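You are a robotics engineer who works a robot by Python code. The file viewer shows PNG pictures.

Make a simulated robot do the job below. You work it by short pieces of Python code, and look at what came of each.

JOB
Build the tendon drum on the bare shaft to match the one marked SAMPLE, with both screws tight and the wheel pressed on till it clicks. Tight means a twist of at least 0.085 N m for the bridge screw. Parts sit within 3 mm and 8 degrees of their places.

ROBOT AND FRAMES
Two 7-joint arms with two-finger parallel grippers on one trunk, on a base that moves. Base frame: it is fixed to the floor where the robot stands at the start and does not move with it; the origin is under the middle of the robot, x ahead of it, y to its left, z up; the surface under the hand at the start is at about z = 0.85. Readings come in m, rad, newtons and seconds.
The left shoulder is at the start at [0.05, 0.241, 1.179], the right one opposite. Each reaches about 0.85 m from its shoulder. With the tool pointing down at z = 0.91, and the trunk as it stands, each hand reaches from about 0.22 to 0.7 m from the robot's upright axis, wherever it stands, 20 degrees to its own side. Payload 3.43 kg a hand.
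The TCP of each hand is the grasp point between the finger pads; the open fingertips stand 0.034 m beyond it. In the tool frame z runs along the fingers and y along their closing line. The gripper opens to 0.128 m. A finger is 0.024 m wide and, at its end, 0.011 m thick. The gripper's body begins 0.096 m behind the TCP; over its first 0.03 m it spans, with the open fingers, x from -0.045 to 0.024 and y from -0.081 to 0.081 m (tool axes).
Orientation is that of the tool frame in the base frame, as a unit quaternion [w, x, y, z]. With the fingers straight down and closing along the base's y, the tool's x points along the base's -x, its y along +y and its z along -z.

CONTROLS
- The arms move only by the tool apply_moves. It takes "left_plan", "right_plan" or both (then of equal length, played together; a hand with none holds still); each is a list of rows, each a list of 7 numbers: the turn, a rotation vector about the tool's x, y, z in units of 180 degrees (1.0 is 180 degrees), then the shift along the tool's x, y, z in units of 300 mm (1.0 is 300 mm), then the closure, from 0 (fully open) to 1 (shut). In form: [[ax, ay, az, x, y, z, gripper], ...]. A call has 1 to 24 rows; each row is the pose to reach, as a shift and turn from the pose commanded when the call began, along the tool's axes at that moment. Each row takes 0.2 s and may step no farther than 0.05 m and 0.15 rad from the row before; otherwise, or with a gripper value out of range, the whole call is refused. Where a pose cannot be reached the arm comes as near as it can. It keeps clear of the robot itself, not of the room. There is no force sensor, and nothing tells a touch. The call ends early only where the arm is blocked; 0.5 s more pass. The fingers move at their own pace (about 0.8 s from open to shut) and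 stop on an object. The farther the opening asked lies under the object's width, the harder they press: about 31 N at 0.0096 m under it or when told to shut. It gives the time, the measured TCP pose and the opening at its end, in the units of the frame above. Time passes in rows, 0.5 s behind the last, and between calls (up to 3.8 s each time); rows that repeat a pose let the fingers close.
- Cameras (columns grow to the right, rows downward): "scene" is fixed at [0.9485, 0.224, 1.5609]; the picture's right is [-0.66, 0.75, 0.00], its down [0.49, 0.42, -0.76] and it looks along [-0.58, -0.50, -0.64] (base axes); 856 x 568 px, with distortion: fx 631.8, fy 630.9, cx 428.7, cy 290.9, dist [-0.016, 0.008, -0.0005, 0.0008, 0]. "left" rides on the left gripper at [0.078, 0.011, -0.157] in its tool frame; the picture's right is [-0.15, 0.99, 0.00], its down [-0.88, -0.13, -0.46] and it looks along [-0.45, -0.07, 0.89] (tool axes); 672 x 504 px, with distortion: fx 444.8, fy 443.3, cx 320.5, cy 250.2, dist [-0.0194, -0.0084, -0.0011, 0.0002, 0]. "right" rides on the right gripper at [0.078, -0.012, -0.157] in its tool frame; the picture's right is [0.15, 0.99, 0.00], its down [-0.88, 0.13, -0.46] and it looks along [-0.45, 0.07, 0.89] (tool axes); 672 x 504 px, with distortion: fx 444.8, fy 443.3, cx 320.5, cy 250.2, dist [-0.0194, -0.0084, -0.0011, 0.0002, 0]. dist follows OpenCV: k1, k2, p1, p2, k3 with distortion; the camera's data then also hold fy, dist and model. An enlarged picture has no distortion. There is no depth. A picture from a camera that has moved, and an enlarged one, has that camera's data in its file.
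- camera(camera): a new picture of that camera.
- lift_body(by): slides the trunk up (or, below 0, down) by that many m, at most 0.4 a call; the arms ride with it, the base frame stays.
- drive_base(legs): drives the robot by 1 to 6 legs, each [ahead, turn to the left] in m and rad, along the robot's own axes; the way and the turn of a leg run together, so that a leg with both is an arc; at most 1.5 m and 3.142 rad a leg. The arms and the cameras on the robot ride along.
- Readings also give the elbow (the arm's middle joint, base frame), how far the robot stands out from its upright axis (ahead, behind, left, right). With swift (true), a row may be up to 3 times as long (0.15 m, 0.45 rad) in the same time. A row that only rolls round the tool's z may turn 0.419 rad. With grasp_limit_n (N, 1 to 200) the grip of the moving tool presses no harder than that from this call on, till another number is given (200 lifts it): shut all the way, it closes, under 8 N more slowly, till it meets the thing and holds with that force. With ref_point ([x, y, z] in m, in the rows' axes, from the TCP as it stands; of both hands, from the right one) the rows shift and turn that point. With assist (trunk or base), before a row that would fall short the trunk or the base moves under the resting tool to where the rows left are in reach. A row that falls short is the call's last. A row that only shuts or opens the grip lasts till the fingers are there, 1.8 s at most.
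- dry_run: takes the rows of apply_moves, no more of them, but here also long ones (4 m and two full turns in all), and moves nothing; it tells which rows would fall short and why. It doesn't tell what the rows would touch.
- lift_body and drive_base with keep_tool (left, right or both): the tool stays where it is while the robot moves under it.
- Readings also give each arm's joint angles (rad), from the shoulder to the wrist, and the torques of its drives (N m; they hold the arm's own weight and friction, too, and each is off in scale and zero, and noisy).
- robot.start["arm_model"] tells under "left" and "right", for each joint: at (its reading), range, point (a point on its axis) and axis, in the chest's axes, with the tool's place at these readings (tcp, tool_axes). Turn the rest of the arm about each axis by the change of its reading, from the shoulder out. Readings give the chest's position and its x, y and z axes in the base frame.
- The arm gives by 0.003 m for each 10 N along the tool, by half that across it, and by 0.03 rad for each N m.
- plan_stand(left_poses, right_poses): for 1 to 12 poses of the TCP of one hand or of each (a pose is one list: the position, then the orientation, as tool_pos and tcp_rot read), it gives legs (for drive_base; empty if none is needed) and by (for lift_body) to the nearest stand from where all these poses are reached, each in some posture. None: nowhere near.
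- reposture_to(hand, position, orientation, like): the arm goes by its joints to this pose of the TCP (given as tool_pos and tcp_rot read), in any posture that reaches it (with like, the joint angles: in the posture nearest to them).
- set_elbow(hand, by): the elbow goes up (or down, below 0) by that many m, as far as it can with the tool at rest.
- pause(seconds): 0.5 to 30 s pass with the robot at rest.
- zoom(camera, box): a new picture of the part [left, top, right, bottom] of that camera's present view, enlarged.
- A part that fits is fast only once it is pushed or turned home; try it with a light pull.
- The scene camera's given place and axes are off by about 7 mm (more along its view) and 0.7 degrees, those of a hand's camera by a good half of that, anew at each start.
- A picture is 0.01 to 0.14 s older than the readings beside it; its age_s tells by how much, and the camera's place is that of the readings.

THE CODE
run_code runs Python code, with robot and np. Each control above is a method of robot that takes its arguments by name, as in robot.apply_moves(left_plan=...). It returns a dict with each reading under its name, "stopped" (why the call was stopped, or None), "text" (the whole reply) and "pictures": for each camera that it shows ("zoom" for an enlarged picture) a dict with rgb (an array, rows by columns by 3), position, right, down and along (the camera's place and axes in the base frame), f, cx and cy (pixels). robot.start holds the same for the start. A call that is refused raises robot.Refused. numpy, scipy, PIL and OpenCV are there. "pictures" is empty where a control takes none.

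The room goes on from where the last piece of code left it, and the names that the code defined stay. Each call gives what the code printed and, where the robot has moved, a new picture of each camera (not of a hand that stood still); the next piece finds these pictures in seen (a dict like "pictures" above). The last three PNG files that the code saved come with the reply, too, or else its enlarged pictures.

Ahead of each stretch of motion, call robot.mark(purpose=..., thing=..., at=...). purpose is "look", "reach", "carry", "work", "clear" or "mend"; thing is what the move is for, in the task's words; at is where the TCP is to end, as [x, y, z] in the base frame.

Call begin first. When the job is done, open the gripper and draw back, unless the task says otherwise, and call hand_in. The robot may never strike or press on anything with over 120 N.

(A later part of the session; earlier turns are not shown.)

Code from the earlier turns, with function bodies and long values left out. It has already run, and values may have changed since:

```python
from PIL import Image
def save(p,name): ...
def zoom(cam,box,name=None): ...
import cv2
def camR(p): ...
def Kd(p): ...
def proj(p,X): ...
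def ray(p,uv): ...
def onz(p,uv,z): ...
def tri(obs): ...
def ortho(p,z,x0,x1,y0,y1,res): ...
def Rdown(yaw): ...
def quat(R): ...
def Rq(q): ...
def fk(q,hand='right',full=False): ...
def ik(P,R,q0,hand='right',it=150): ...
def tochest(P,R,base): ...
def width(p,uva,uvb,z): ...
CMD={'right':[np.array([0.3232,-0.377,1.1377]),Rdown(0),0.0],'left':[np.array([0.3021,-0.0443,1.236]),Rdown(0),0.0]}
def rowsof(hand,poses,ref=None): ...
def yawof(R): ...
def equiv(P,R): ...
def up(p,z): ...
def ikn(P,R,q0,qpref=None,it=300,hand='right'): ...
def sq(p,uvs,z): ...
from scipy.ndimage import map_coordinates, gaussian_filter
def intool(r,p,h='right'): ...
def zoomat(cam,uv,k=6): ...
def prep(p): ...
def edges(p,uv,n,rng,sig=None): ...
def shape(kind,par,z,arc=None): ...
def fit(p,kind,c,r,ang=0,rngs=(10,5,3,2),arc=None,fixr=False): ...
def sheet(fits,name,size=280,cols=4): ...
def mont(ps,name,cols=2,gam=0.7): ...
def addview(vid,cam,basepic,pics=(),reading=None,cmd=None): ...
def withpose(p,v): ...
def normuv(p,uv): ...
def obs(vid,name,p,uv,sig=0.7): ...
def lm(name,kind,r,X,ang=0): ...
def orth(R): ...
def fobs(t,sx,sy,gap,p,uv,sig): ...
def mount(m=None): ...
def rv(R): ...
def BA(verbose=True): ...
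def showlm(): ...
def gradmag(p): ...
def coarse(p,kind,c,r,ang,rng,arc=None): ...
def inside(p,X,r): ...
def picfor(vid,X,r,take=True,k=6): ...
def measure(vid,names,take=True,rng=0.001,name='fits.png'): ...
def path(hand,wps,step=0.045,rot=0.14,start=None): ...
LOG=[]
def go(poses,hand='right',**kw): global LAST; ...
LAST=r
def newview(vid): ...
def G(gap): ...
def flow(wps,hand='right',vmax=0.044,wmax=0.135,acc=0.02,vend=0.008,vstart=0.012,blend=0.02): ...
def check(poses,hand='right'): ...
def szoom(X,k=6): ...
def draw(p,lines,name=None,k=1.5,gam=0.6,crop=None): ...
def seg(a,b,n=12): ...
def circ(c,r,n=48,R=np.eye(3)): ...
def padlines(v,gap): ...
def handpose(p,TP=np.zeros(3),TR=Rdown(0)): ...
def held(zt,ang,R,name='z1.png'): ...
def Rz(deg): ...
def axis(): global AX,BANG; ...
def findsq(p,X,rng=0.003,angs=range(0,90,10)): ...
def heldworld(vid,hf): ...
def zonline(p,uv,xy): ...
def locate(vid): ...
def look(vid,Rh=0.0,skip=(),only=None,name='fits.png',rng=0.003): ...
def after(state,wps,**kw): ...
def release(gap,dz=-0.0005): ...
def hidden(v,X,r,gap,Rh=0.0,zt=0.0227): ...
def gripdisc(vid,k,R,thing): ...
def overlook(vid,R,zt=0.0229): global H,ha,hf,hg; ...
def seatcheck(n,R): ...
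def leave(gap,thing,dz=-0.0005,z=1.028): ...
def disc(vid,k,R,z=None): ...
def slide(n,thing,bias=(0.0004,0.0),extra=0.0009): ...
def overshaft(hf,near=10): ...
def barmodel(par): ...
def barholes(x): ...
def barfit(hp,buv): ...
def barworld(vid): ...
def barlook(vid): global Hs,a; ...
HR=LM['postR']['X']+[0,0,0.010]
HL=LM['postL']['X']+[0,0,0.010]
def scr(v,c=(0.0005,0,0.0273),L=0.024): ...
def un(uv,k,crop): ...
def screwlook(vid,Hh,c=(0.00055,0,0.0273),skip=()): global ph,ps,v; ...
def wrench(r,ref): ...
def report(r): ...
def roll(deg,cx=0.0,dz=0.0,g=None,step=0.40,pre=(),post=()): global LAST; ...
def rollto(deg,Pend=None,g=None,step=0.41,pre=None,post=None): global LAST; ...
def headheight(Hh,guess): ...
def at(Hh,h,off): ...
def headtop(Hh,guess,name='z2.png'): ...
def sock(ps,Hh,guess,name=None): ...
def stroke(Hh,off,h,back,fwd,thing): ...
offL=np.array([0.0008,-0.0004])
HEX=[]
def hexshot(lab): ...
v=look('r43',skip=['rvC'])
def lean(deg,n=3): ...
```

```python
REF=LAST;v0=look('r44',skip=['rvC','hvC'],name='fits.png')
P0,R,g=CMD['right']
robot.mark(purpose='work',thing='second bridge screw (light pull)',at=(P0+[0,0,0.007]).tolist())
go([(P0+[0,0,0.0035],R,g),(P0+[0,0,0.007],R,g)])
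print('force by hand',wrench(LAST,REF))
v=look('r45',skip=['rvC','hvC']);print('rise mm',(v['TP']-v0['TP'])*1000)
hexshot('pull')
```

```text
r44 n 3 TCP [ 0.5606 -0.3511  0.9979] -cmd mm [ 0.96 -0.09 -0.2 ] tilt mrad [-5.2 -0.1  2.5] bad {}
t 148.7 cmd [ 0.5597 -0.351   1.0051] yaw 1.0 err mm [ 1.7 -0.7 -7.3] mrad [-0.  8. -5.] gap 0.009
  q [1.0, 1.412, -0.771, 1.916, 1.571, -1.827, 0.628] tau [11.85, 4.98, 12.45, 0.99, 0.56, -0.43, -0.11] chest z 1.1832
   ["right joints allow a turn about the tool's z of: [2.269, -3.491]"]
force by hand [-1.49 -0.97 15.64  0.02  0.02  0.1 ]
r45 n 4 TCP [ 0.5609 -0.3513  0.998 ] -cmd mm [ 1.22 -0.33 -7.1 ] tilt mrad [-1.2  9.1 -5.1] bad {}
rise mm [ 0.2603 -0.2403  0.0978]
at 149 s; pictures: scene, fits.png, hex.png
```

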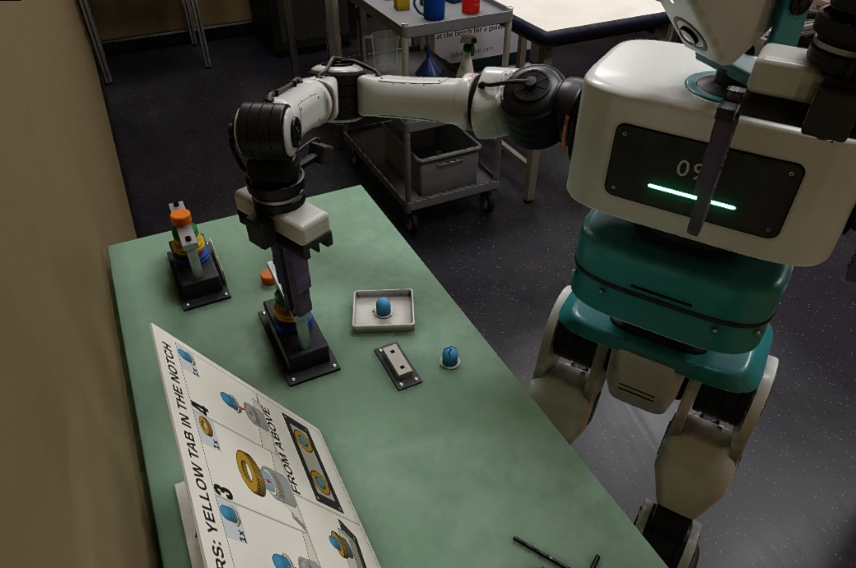

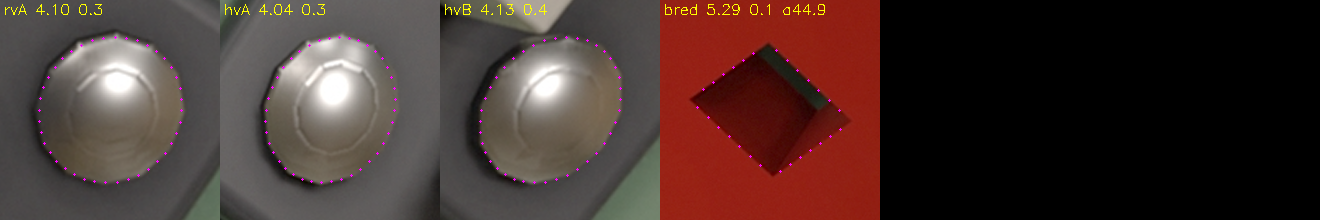

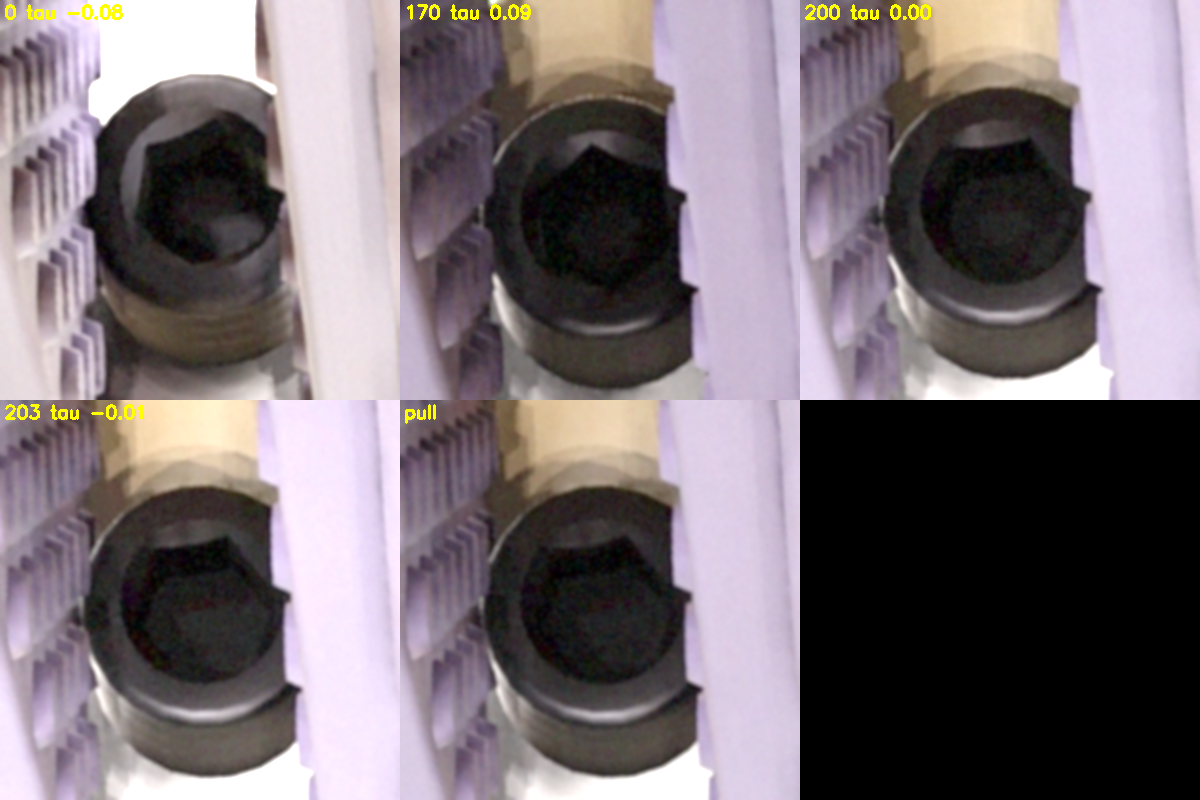

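```python
robot.mark(purpose='work',thing='second bridge screw (light pull)',at=(P0+[0,0,0.012]).tolist())
go([(P0+[0,0,0.012],R,g)])
print('force by hand',wrench(LAST,REF))
v=look('r46',skip=['rvC','hvC']);print('rise mm',(v['TP']-v0['TP'])*1000)
hexshot('pull2 %.2f'%LAST['right_joint torques'][6])
```

```text
t 149.9 cmd [ 0.5597 -0.351   1.0101] yaw 1.0 err mm [-0.2  0.9  0.3] mrad [-0.  4.  1.] gap 0.0
  q [1.021, 1.407, -0.757, 1.909, 1.583, -1.857, 0.623] tau [8.06, 3.85, 8.05, 0.02, 0.01, 0.04, -0.01] chest z 1.1829
   ["right joints allow a turn about the tool's z of: [2.269, -3.491]"]
force by hand [ 1.45 -1.89  1.19  0.04  0.03 -0.  ]
r46 n 4 TCP [ 0.5602 -0.3505  1.0096] -cmd mm [ 0.53  0.46 -0.44] tilt mrad [0.7 4.8 0.4] bad {}
rise mm [-0.4272  0.5532 11.7622]
at 150 s; pictures: scene, right, fits.png, hex.png
```

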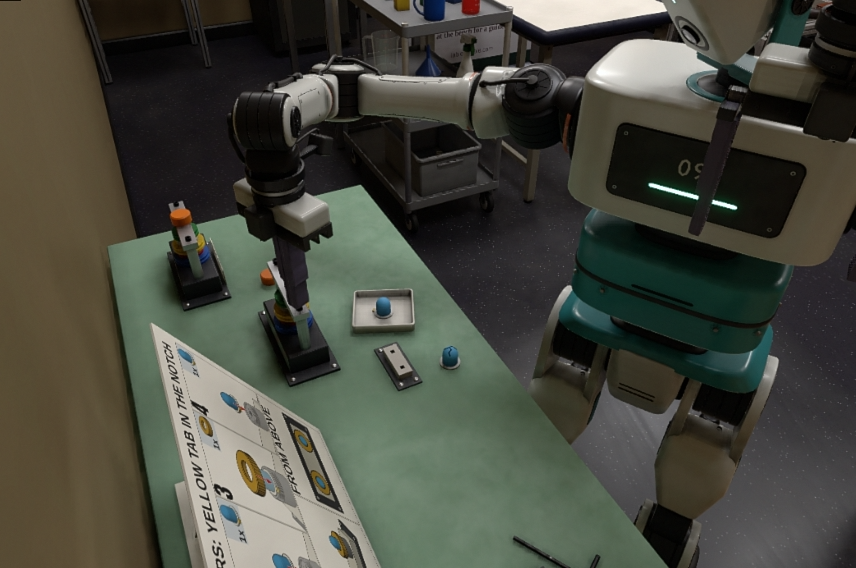

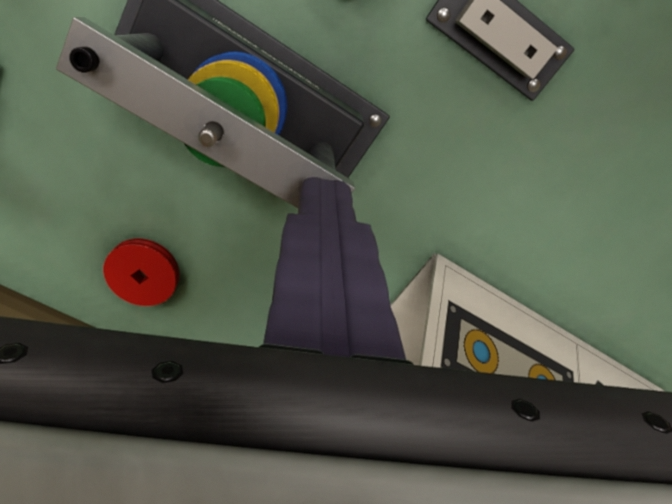

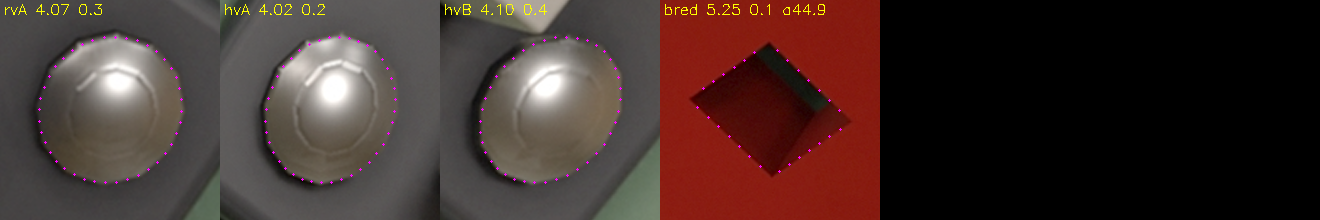

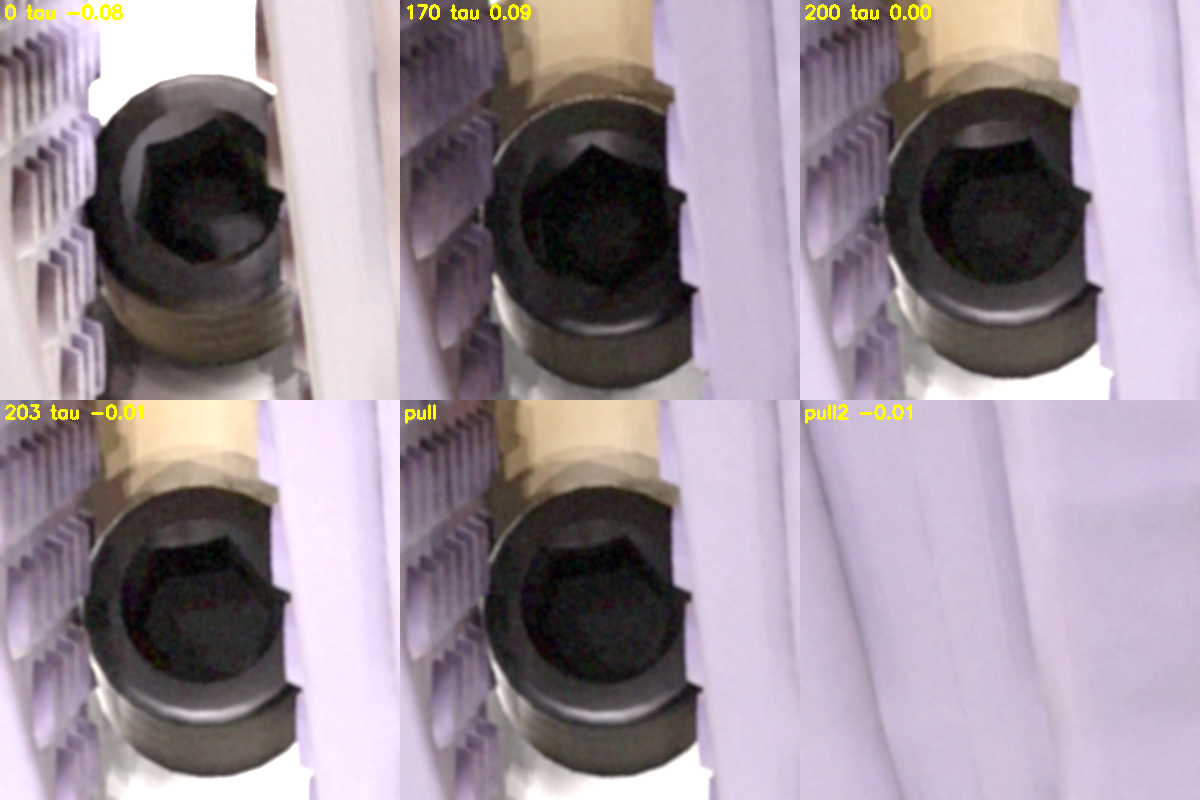

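```python
tl=np.array([l[3]['left_joint torques'] for l in LOG[2:]]);print('left arm at rest: mean',tl.mean(0),'sd',tl.std(0),len(tl))
offR=np.array([0.0006,0.0])
tgt=at(HR,0.0031,offR);y1=100
P=CMD['right'][0]
pl=flow([(np.r_[P[:2],1.026],8,G(0.012)),(np.r_[tgt[:2],1.026],y1-5,G(0.021)),(tgt,y1,G(0.021))],vmax=0.048,wmax=0.146,vstart=0.02,vend=0.008,blend=0.012)
c=check(pl);print(len(pl),c);print(np.array([np.r_[p[0],np.degrees(yawof(p[1])),p[2]] for p in pl]))
if 'every row' in c:
    robot.mark(purpose='reach',thing='first bridge screw',at=tgt.tolist());go(pl)
    v=look('r47',skip=['rvA']);print('off',(v['TP']-HR)*1000,'fingertips',(v['TP'][2]-0.0335-HR[2])*1000)
    sock(szoom(HL),HL,0.0062,'z2.png')
```

```text
left arm at rest: mean [ 8.6591  0.0172  4.4094 -3.7658 -0.035  -0.02    0.0545] sd [0.1781 0.2718 0.1148 0.137  0.0189 0.0255 0.0144] 64
15 every row is in reach
[[  0.5597  -0.351    1.0174   4.2439   0.9566]
 [  0.5584  -0.3542   1.026   10.61     0.9041]
 [  0.5543  -0.3641   1.026   18.614    0.8977]
 [  0.5503  -0.3737   1.026   26.444    0.8913]
 [  0.5463  -0.3834   1.026   34.274    0.885 ]
 [  0.5423  -0.3931   1.026   42.104    0.8787]
 [  0.5383  -0.4027   1.026   49.934    0.8724]
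 [  0.5343  -0.4124   1.026   57.764    0.866 ]
 [  0.5302  -0.422    1.026   65.594    0.8597]
 [  0.5262  -0.4319   1.026   73.598    0.8532]
 [  0.5222  -0.4416   1.026   81.428    0.8469]
 [  0.5182  -0.4512   1.026   89.258    0.8406]
 [  0.5154  -0.4578   1.0228  95.1724   0.8359]
 [  0.5152  -0.4583   1.0077  98.6207   0.8359]
 [  0.5152  -0.4583   1.0008 100.       0.8359]]
t 154.1 cmd [ 0.5152 -0.4583  1.0008] yaw 100.0 err mm [0.4 0.2 0.7] mrad [-1. -4. -0.] gap 0.0209
  q [0.929, 1.796, -0.869, 1.869, 1.717, -1.597, -1.449] tau [4.85, 5.46, 7.8, -0.83, 0.01, 0.08, -0.07] chest z 1.1829
   ["right joints allow a turn about the tool's z of: [4.363, -1.571]"]
r47 n 5 TCP [ 0.5155 -0.4577  1.0013] -cmd mm [0.27 0.66 0.55] tilt mrad [-2.7 -4.3 -1.7] bad {}
off [-0.3341  0.6624 37.4474] fingertips 3.9473613117004813
head top over bridge mm 7.12 side -0.4 score 0.186
at 154 s; pictures: scene, right, fits.png, z2.png
```

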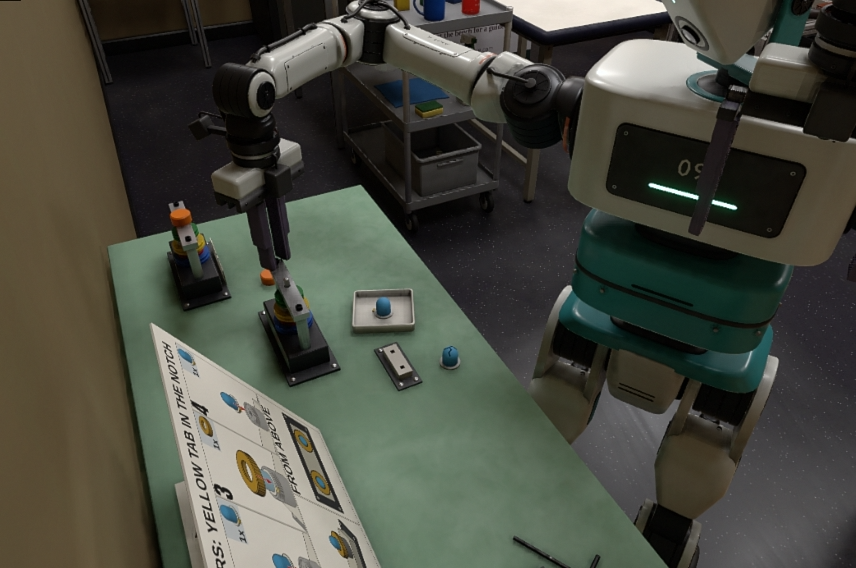

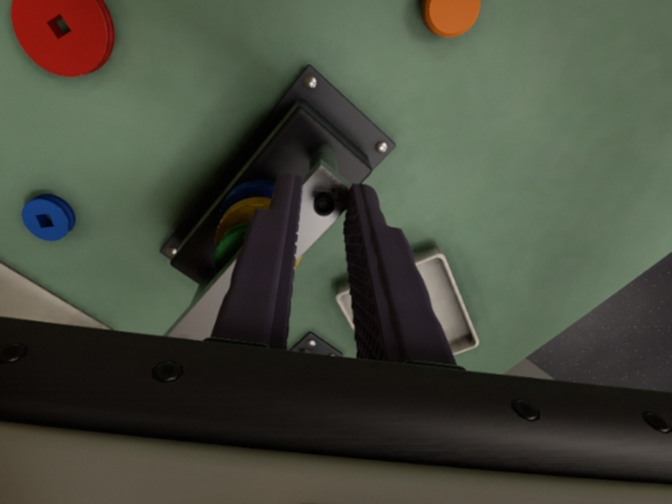

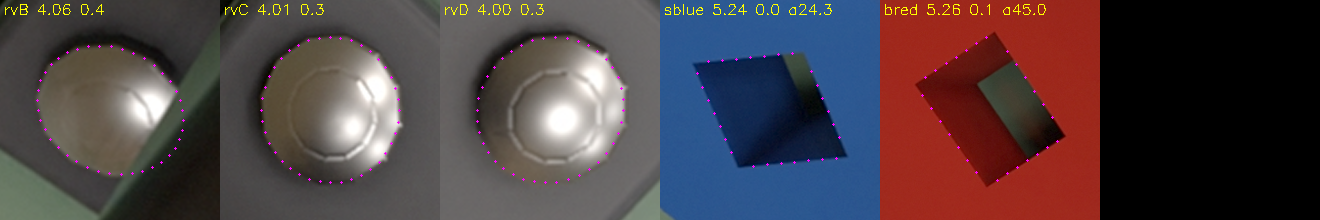

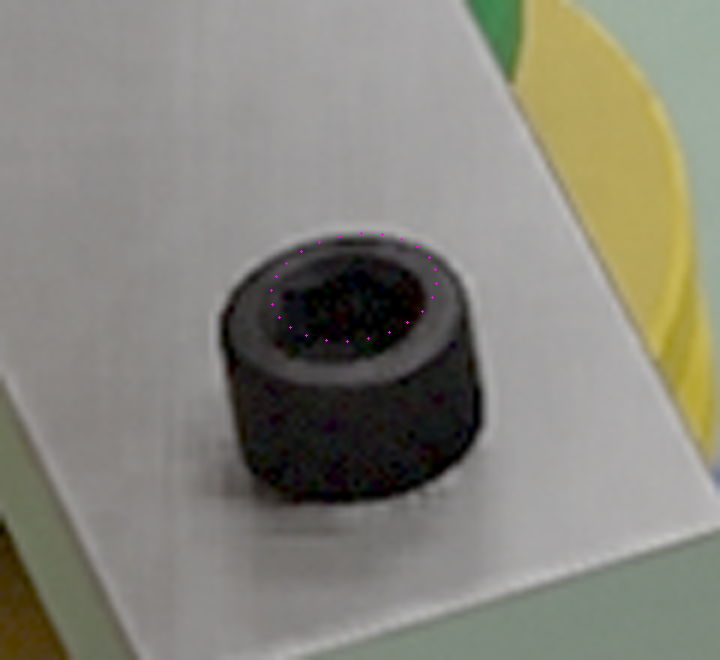

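```python
from PIL import Image
pp=robot.camera(camera='scene')['pictures']['scene'];Image.fromarray(pp['rgb']).save('a.png')
pp=robot.camera(camera='right')['pictures']['right'];Image.fromarray(pp['rgb']).save('b.png')
```

```text
at 154 s; pictures: a.png, b.png
```

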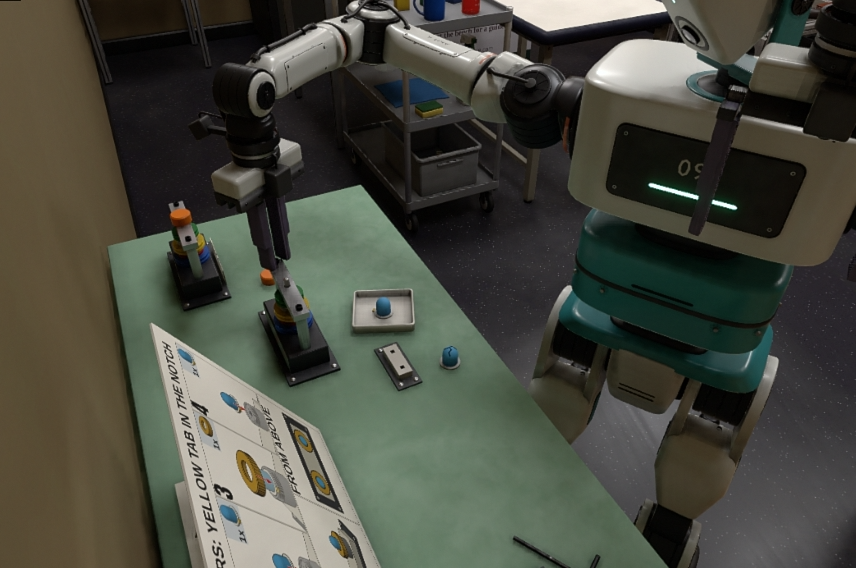

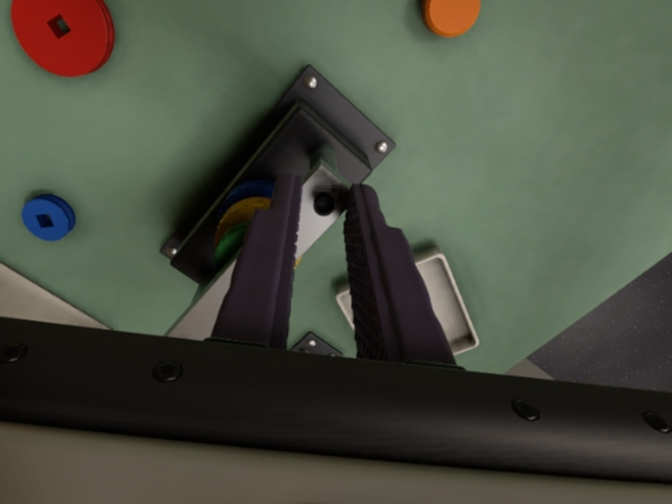

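```python
offR=np.array([0.0005,0.0004])
P0,R0_,g0=CMD['right']
P1=np.r_[HR[:2]-offR,1.0000]
robot.mark(purpose='work',thing='first bridge screw',at=(P1+[0,0,-0.0009]).tolist())
go([(P1,R0_,g0),(P1,R0_,1.0)])
rollto(243,P1+[0,0,-0.0009])
turned1=324+243
screwlook('r48',HR)
```

```text
t 155.0 cmd [ 0.5153 -0.4587  1.    ] yaw 100.0 err mm [ 0.7 -0.5  0. ] mrad [-1. -4. -0.] gap 0.0085
  q [0.929, 1.798, -0.873, 1.871, 1.717, -1.59, -1.45] tau [4.7, 5.39, 7.78, -0.69, 0.0, -0.23, -0.04] chest z 1.1829
   ["right joints allow a turn about the tool's z of: [4.363, -1.571]"]
t 157.8 cmd [ 0.5153 -0.4587  0.9991] yaw -143.0 err mm [-0.6 -0.2  0.3] mrad [ 3.  5. -3.] gap 0.0085
  q [0.813, 1.813, -0.789, 1.857, 1.745, -1.566, 2.78] tau [4.74, 6.16, 8.89, -1.95, -0.36, 0.32, -0.02] chest z 1.1825
   ["right joints allow a turn about the tool's z of: [0.175, -5.76]"] 
r48 n 4 TCP [ 0.5154 -0.4592  0.9993] -cmd mm [ 0.05 -0.47  0.2 ] tilt mrad [ 4.   4.  -0.1] bad {}
head top - hole (mm) [-0.12 -0.43  8.15] fingertips over bridge 1.95
at 158 s; pictures: scene, right, fits.png, z1.png
```

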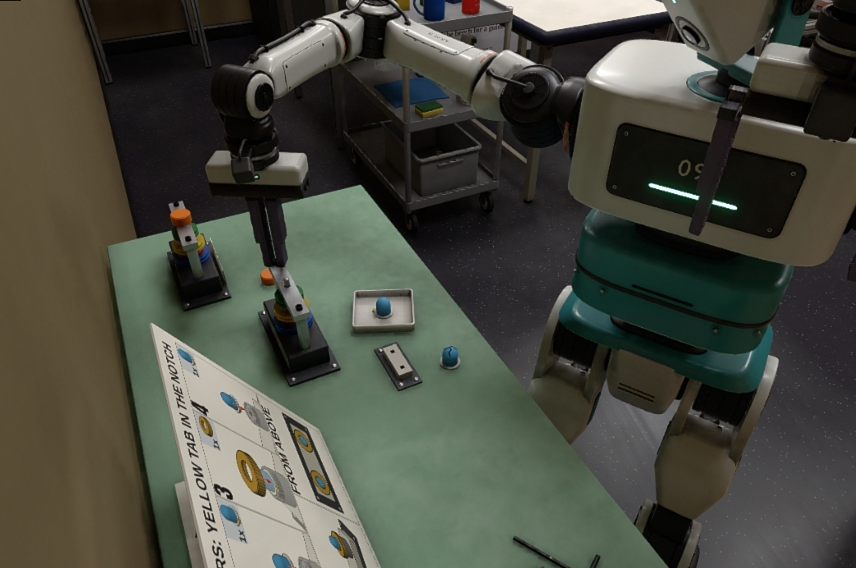

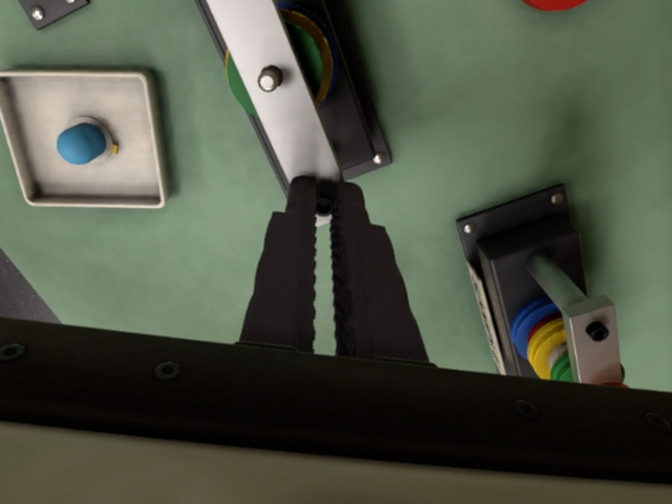

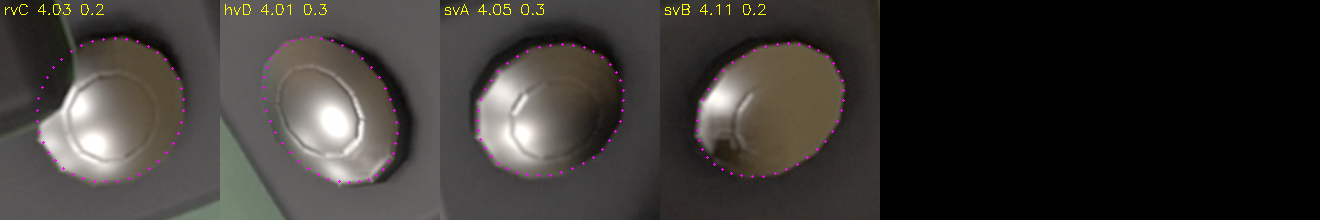

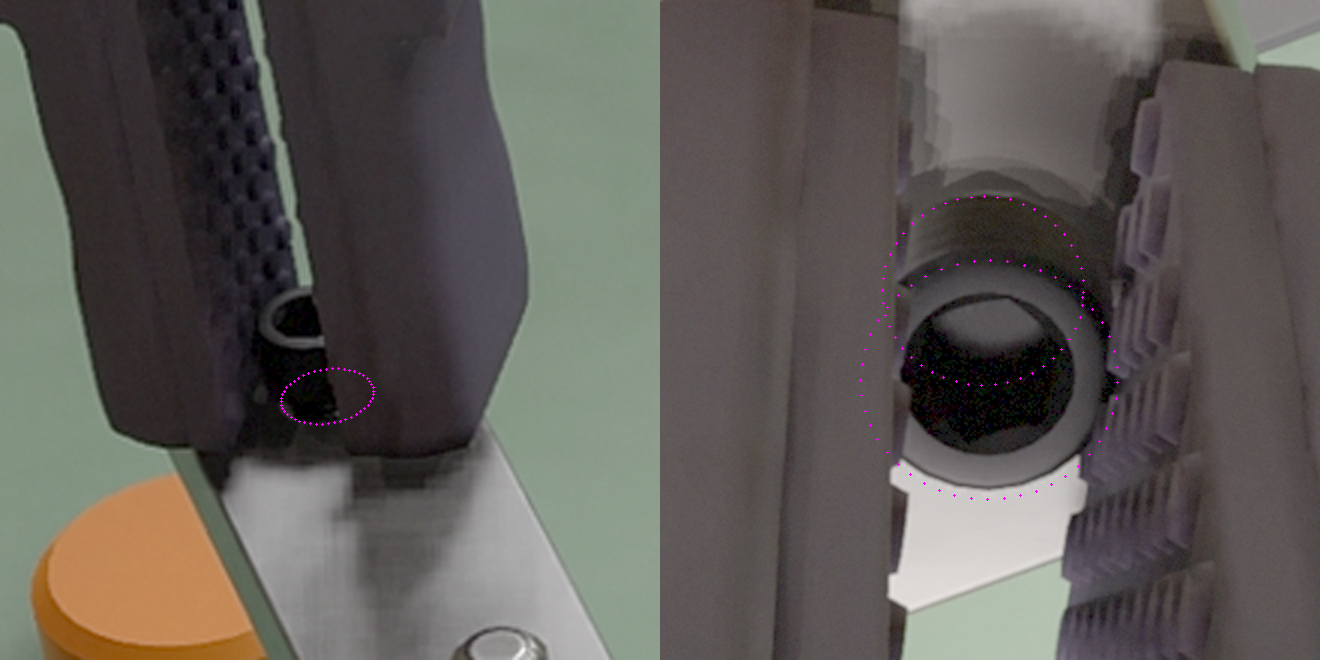

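```python
offR=np.array([0.0003,0.0])
stroke(HR,offR,0.0020,324,324,'first bridge screw')
turned1+=324
screwlook('r49',HR,c=(0.00055,0,0.0277))
```

```text
t 162.3 cmd [ 0.5155 -0.4583  0.9997] yaw -179.0 err mm [-0.8  0.8 -0.1] mrad [0. 0. 5.] gap 0.0089
  q [1.033, 1.775, -0.962, 1.864, 1.693, -1.618, -2.868] tau [4.87, 4.45, 8.33, -0.64, 0.07, -0.03, -0.03] chest z 1.1855
   ["right joints allow a turn about the tool's z of: [5.76, 0.0]"] 
t 165.7 cmd [ 0.5155 -0.4583  0.9986] yaw -143.0 err mm [ 0.2 -0.6  0.9] mrad [ 3. -1. -0.] gap 0.0089
  q [0.853, 1.808, -0.829, 1.864, 1.733, -1.559, 2.782] tau [3.81, 5.48, 7.56, -0.67, 0.06, 0.22, -0.01] chest z 1.1853
   ["right joints allow a turn about the tool's z of: [0.175, -5.76]"] 
r49 n 4 TCP [ 0.5159 -0.4586  0.9988] -cmd mm [ 0.42 -0.32  0.27] tilt mrad [ 3.8 -1.8  1.9] bad {}
head top - hole (mm) [0.61 0.12 7.27] fingertips over bridge 1.47
at 166 s; pictures: scene, fits.png, z1.png
```

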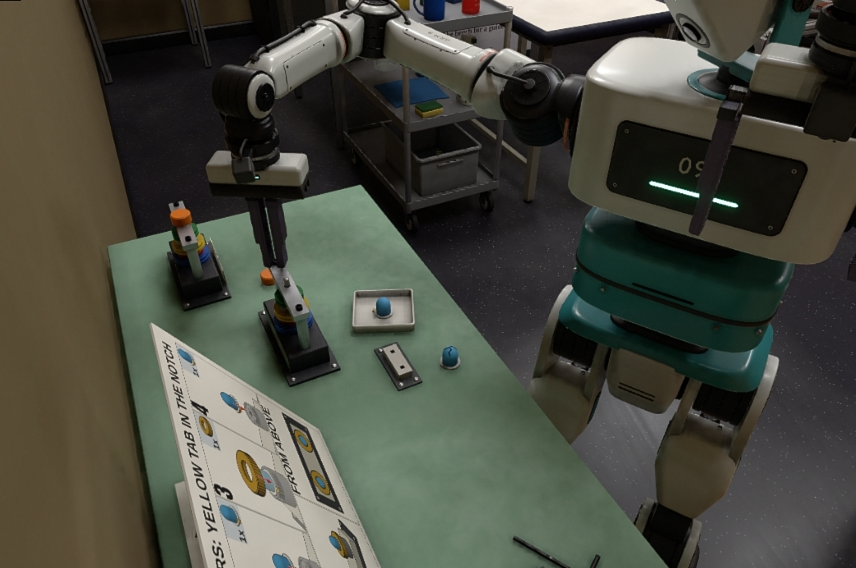

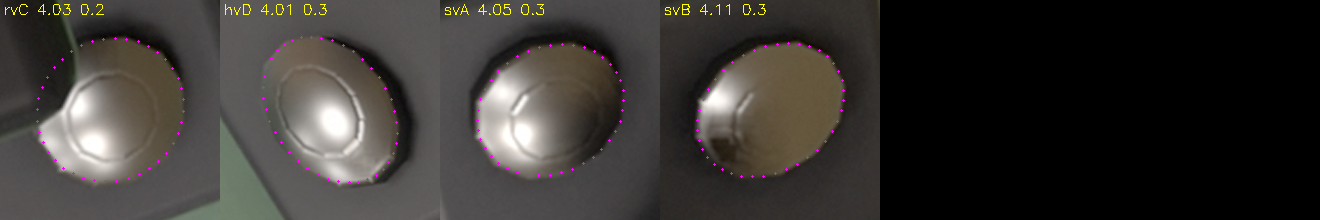

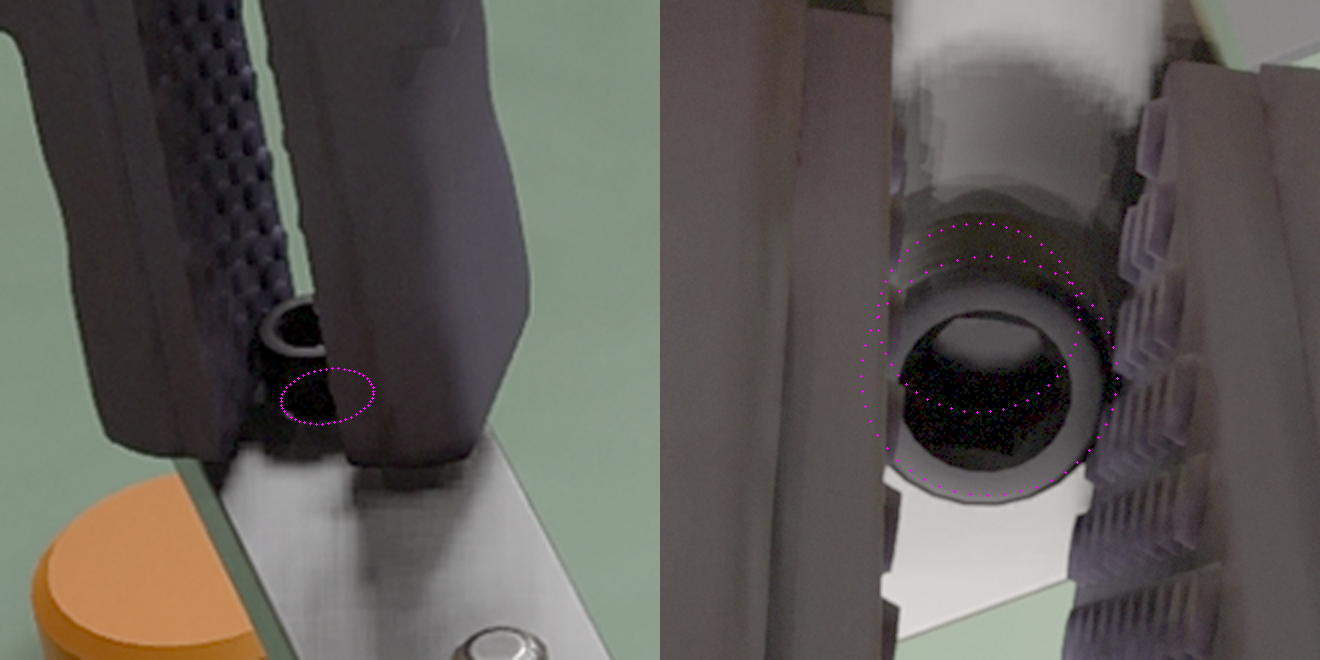

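```python
stroke(HR,offR,0.0015,324,324,'first bridge screw')
turned1+=324
screwlook('r50',HR,c=(0.00055,0,0.0277))
hexshot('t%d'%turned1)
```

```text
t 170.2 cmd [ 0.5155 -0.4583  0.9992] yaw -179.0 err mm [ 0.6 -0.6  0.3] mrad [-2. -2. -1.] gap 0.0085
  q [1.0, 1.778, -0.934, 1.864, 1.698, -1.611, -2.861] tau [4.55, 4.3, 8.34, -0.75, -0.03, 0.0, 0.01] chest z 1.1851
   ["right joints allow a turn about the tool's z of: [5.76, 0.0]"] 
t 174.0 cmd [ 0.5155 -0.4583  0.9981] yaw -143.0 err mm [ 0.9 -0.5 -0.4] mrad [3. 5. 2.] gap 0.0085
  q [0.808, 1.812, -0.784, 1.861, 1.744, -1.562, 2.782] tau [6.25, 6.19, 9.47, -1.28, -0.18, 0.07, -0.07] chest z 1.182
   ["right joints allow a turn about the tool's z of: [0.175, -5.76]"] 
r50 n 4 TCP [ 0.5165 -0.4585  0.998 ] -cmd mm [ 0.95 -0.19 -0.06] tilt mrad [2.8 4.  1.2] bad {}
head top - hole (mm) [0.98 0.22 6.44] fingertips over bridge 0.64
at 174 s; pictures: scene, fits.png, z1.png, hex.png
```

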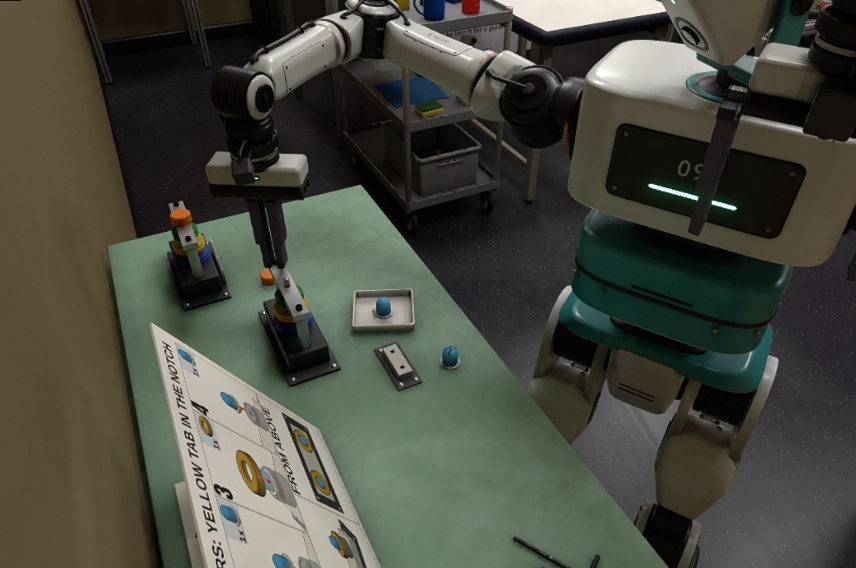

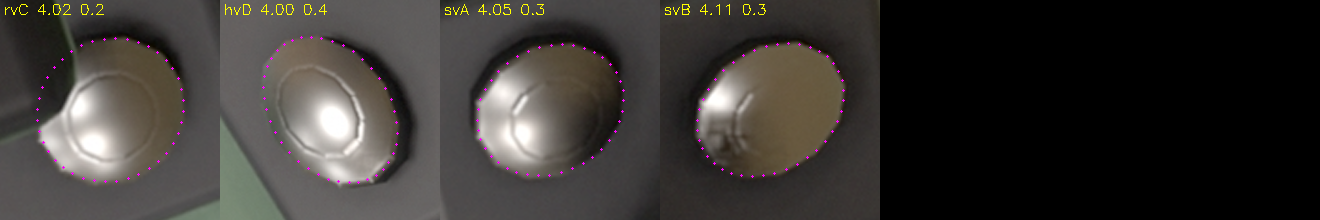

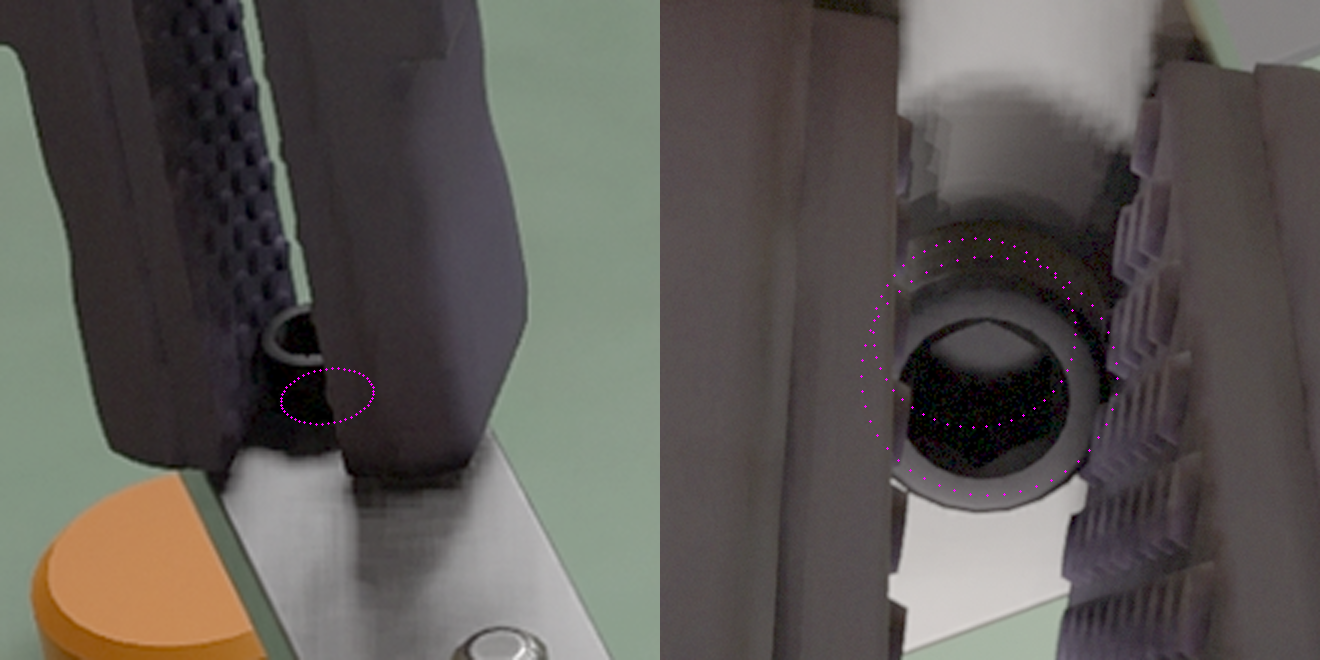

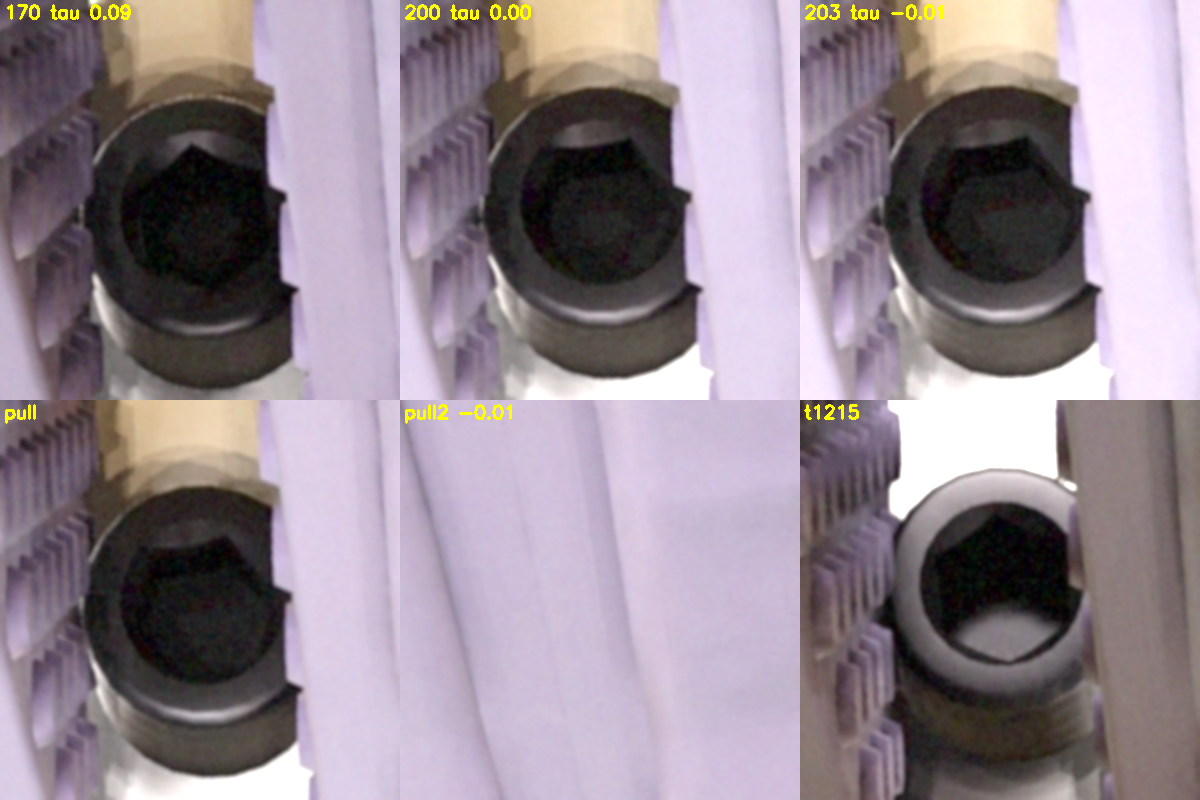

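```python
for i in range(4):
    r=robot.camera(camera='scene');print({k:v for k,v in r.items() if 'torque' in k or k=='time'}, list(r.keys())[:30] if i==0 else '')
for h,P,R,r in LOG[-34:]:
    if h=='right': print(r['time'],np.round(P,4),'yaw %.1f'%np.degrees(yawof(R)),'q7',r['right_joint angles'][6],'tau7',r['right_joint torques'][6],'gap',r['right_finger_gap'],'yawerr %.0f'%(1000*rv(Rq(r['right_tcp_rot'])@R.T)[2]))
```

```text
{} ['stopped', 'text', 'taken', 'pictures']
{} 
{} 
{} 
82.2 [ 0.5379 -0.4048  0.9889] yaw 67.6 q7 -0.702 tau7 -0.05 gap 0.0235 yawerr -1
83.8 [ 0.5379 -0.4048  1.026 ] yaw 67.6 q7 -0.695 tau7 0.0 gap 0.0358 yawerr -1
85.7 [ 0.4662 -0.2655  0.9095] yaw 67.0 q7 -0.129 tau7 -0.05 gap 0.0219 yawerr -0
86.7 [ 0.4649 -0.2643  0.9047] yaw 67.0 q7 -0.115 tau7 -0.02 gap 0.0087 yawerr -2
91.1 [ 0.5147 -0.4588  1.0208] yaw 176.0 q7 -2.766 tau7 -0.09 gap 0.0087 yawerr 4
92.8 [ 0.5148 -0.4586  1.0018] yaw 176.0 q7 -2.77 tau7 -0.04 gap 0.0088 yawerr 2
93.3 [ 0.5147 -0.4583  0.9998] yaw 176.0 q7 -2.77 tau7 -0.1 gap 0.0087 yawerr -0
95.7 [ 0.5157 -0.4581  0.9998] yaw 26.0 q7 -0.14 tau7 -0.02 gap 0.0087 yawerr -6
97.8 [ 0.5147 -0.4587  0.9998] yaw -148.0 q7 2.883 tau7 0.0 gap 0.0087 yawerr -1
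99.2 [ 0.5147 -0.4587  1.026 ] yaw -148.0 q7 2.89 tau7 0.01 gap 0.0226 yawerr 1
104.0 [ 0.4793 -0.2317  0.9095] yaw 5.0 q7 1.056 tau7 -0.06 gap 0.0226 yawerr 1
104.6 [ 0.4797 -0.2309  0.9046] yaw 5.0 q7 1.061 tau7 -0.04 gap 0.0088 yawerr 1
109.9 [ 0.5606 -0.3517  1.015 ] yaw 176.0 q7 -2.424 tau7 0.01 gap 0.0087 yawerr -4
111.3 [ 0.5602 -0.3514  0.9998] yaw 176.0 q7 -2.433 tau7 0.01 gap 0.0087 yawerr -0
114.7 [ 0.56   -0.351   0.9988] yaw -129.0 q7 2.894 tau7 -0.02 gap 0.0087 yawerr 1
119.4 [ 0.5597 -0.3514  1.0008] yaw -156.0 q7 -2.922 tau7 -0.01 gap 0.0089 yawerr 0
122.9 [ 0.5596 -0.3512  0.9996] yaw -129.0 q7 2.889 tau7 0.01 gap 0.0089 yawerr 1
127.7 [ 0.5594 -0.3514  1.0001] yaw -156.0 q7 -2.913 tau7 -0.06 gap 0.0085 yawerr -4
131.1 [ 0.5594 -0.3514  0.9989] yaw -129.0 q7 2.894 tau7 0.01 gap 0.0085 yawerr -1
136.1 [ 0.5596 -0.3513  0.9995] yaw -156.0 q7 -2.92 tau7 -0.05 gap 0.0089 yawerr -2
139.4 [ 0.5596 -0.3513  0.9983] yaw -129.0 q7 2.892 tau7 0.0 gap 0.0089 yawerr -1
144.0 [ 0.5597 -0.351   0.9985] yaw -156.0 q7 -2.918 tau7 -0.08 gap 0.0085 yawerr -2
146.2 [ 0.5597 -0.351   0.9981] yaw 34.0 q7 0.047 tau7 0.09 gap 0.0085 yawerr -1
147.5 [ 0.5597 -0.351   0.9981] yaw 4.0 q7 0.576 tau7 0.0 gap 0.0089 yawerr -4
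148.2 [ 0.5597 -0.351   0.9981] yaw 1.0 q7 0.623 tau7 -0.01 gap 0.0089 yawerr 3
148.7 [ 0.5597 -0.351   1.0051] yaw 1.0 q7 0.628 tau7 -0.11 gap 0.009 yawerr -5
149.9 [ 0.5597 -0.351   1.0101] yaw 1.0 q7 0.623 tau7 -0.01 gap 0.0 yawerr 1
154.1 [ 0.5152 -0.4583  1.0008] yaw 100.0 q7 -1.449 tau7 -0.07 gap 0.0209 yawerr -0
155.0 [ 0.5153 -0.4587  1.    ] yaw 100.0 q7 -1.45 tau7 -0.04 gap 0.0085 yawerr -0
157.8 [ 0.5153 -0.4587  0.9991] yaw -143.0 q7 2.78 tau7 -0.02 gap 0.0085 yawerr -3
162.3 [ 0.5155 -0.4583  0.9997] yaw -179.0 q7 -2.868 tau7 -0.03 gap 0.0089 yawerr 5
165.7 [ 0.5155 -0.4583  0.9986] yaw -143.0 q7 2.782 tau7 -0.01 gap 0.0089 yawerr -0
170.2 [ 0.5155 -0.4583  0.9992] yaw -179.0 q7 -2.861 tau7 0.01 gap 0.0085 yawerr -1
174.0 [ 0.5155 -0.4583  0.9981] yaw -143.0 q7 2.782 tau7 -0.07 gap 0.0085 yawerr 2
at 174 s; pictures: none, as the robot has not moved
```

```python
offR=np.array([0.0006,-0.0002])
robot.mark(purpose='work',thing='first bridge screw',at=at(HR,0.0007,offR).tolist())
rollto(-324,at(HR,0.0012,offR),G(0.019),pre=G(0.019),post=1.0)
hexshot('grip %.2f'%LAST['right_joint torques'][6])
rollto(225,at(HR,0.0007,offR))
turned1+=225
hexshot('%d %.2f'%(turned1,LAST['right_joint torques'][6]))
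```

```text
t 179.0 cmd [ 0.5152 -0.4581  0.9989] yaw -179.0 err mm [ 0.4 -1.   0.8] mrad [ 0.  0. -1.] gap 0.0086
  q [0.932, 1.796, -0.873, 1.866, 1.719, -1.6, -2.864] tau [4.75, 4.2, 8.34, -0.22, 0.18, -0.07, 0.01] chest z 1.1819
   ["right joints allow a turn about the tool's z of: [5.76, 0.0]"] 
t 181.5 cmd [ 0.5152 -0.4581  0.9984] yaw -44.0 err mm [ 0.7 -1.7  0.4] mrad [ 0. -4. -1.] gap 0.0086
  q [0.927, 1.796, -0.88, 1.868, 1.714, -1.583, 1.061] tau [3.76, 4.48, 8.0, -0.14, 0.64, -0.61, 0.04] chest z 1.1841
   ["right joints allow a turn about the tool's z of: [1.92, -4.014]"]
at 182 s; pictures: scene, right, hex.png
```

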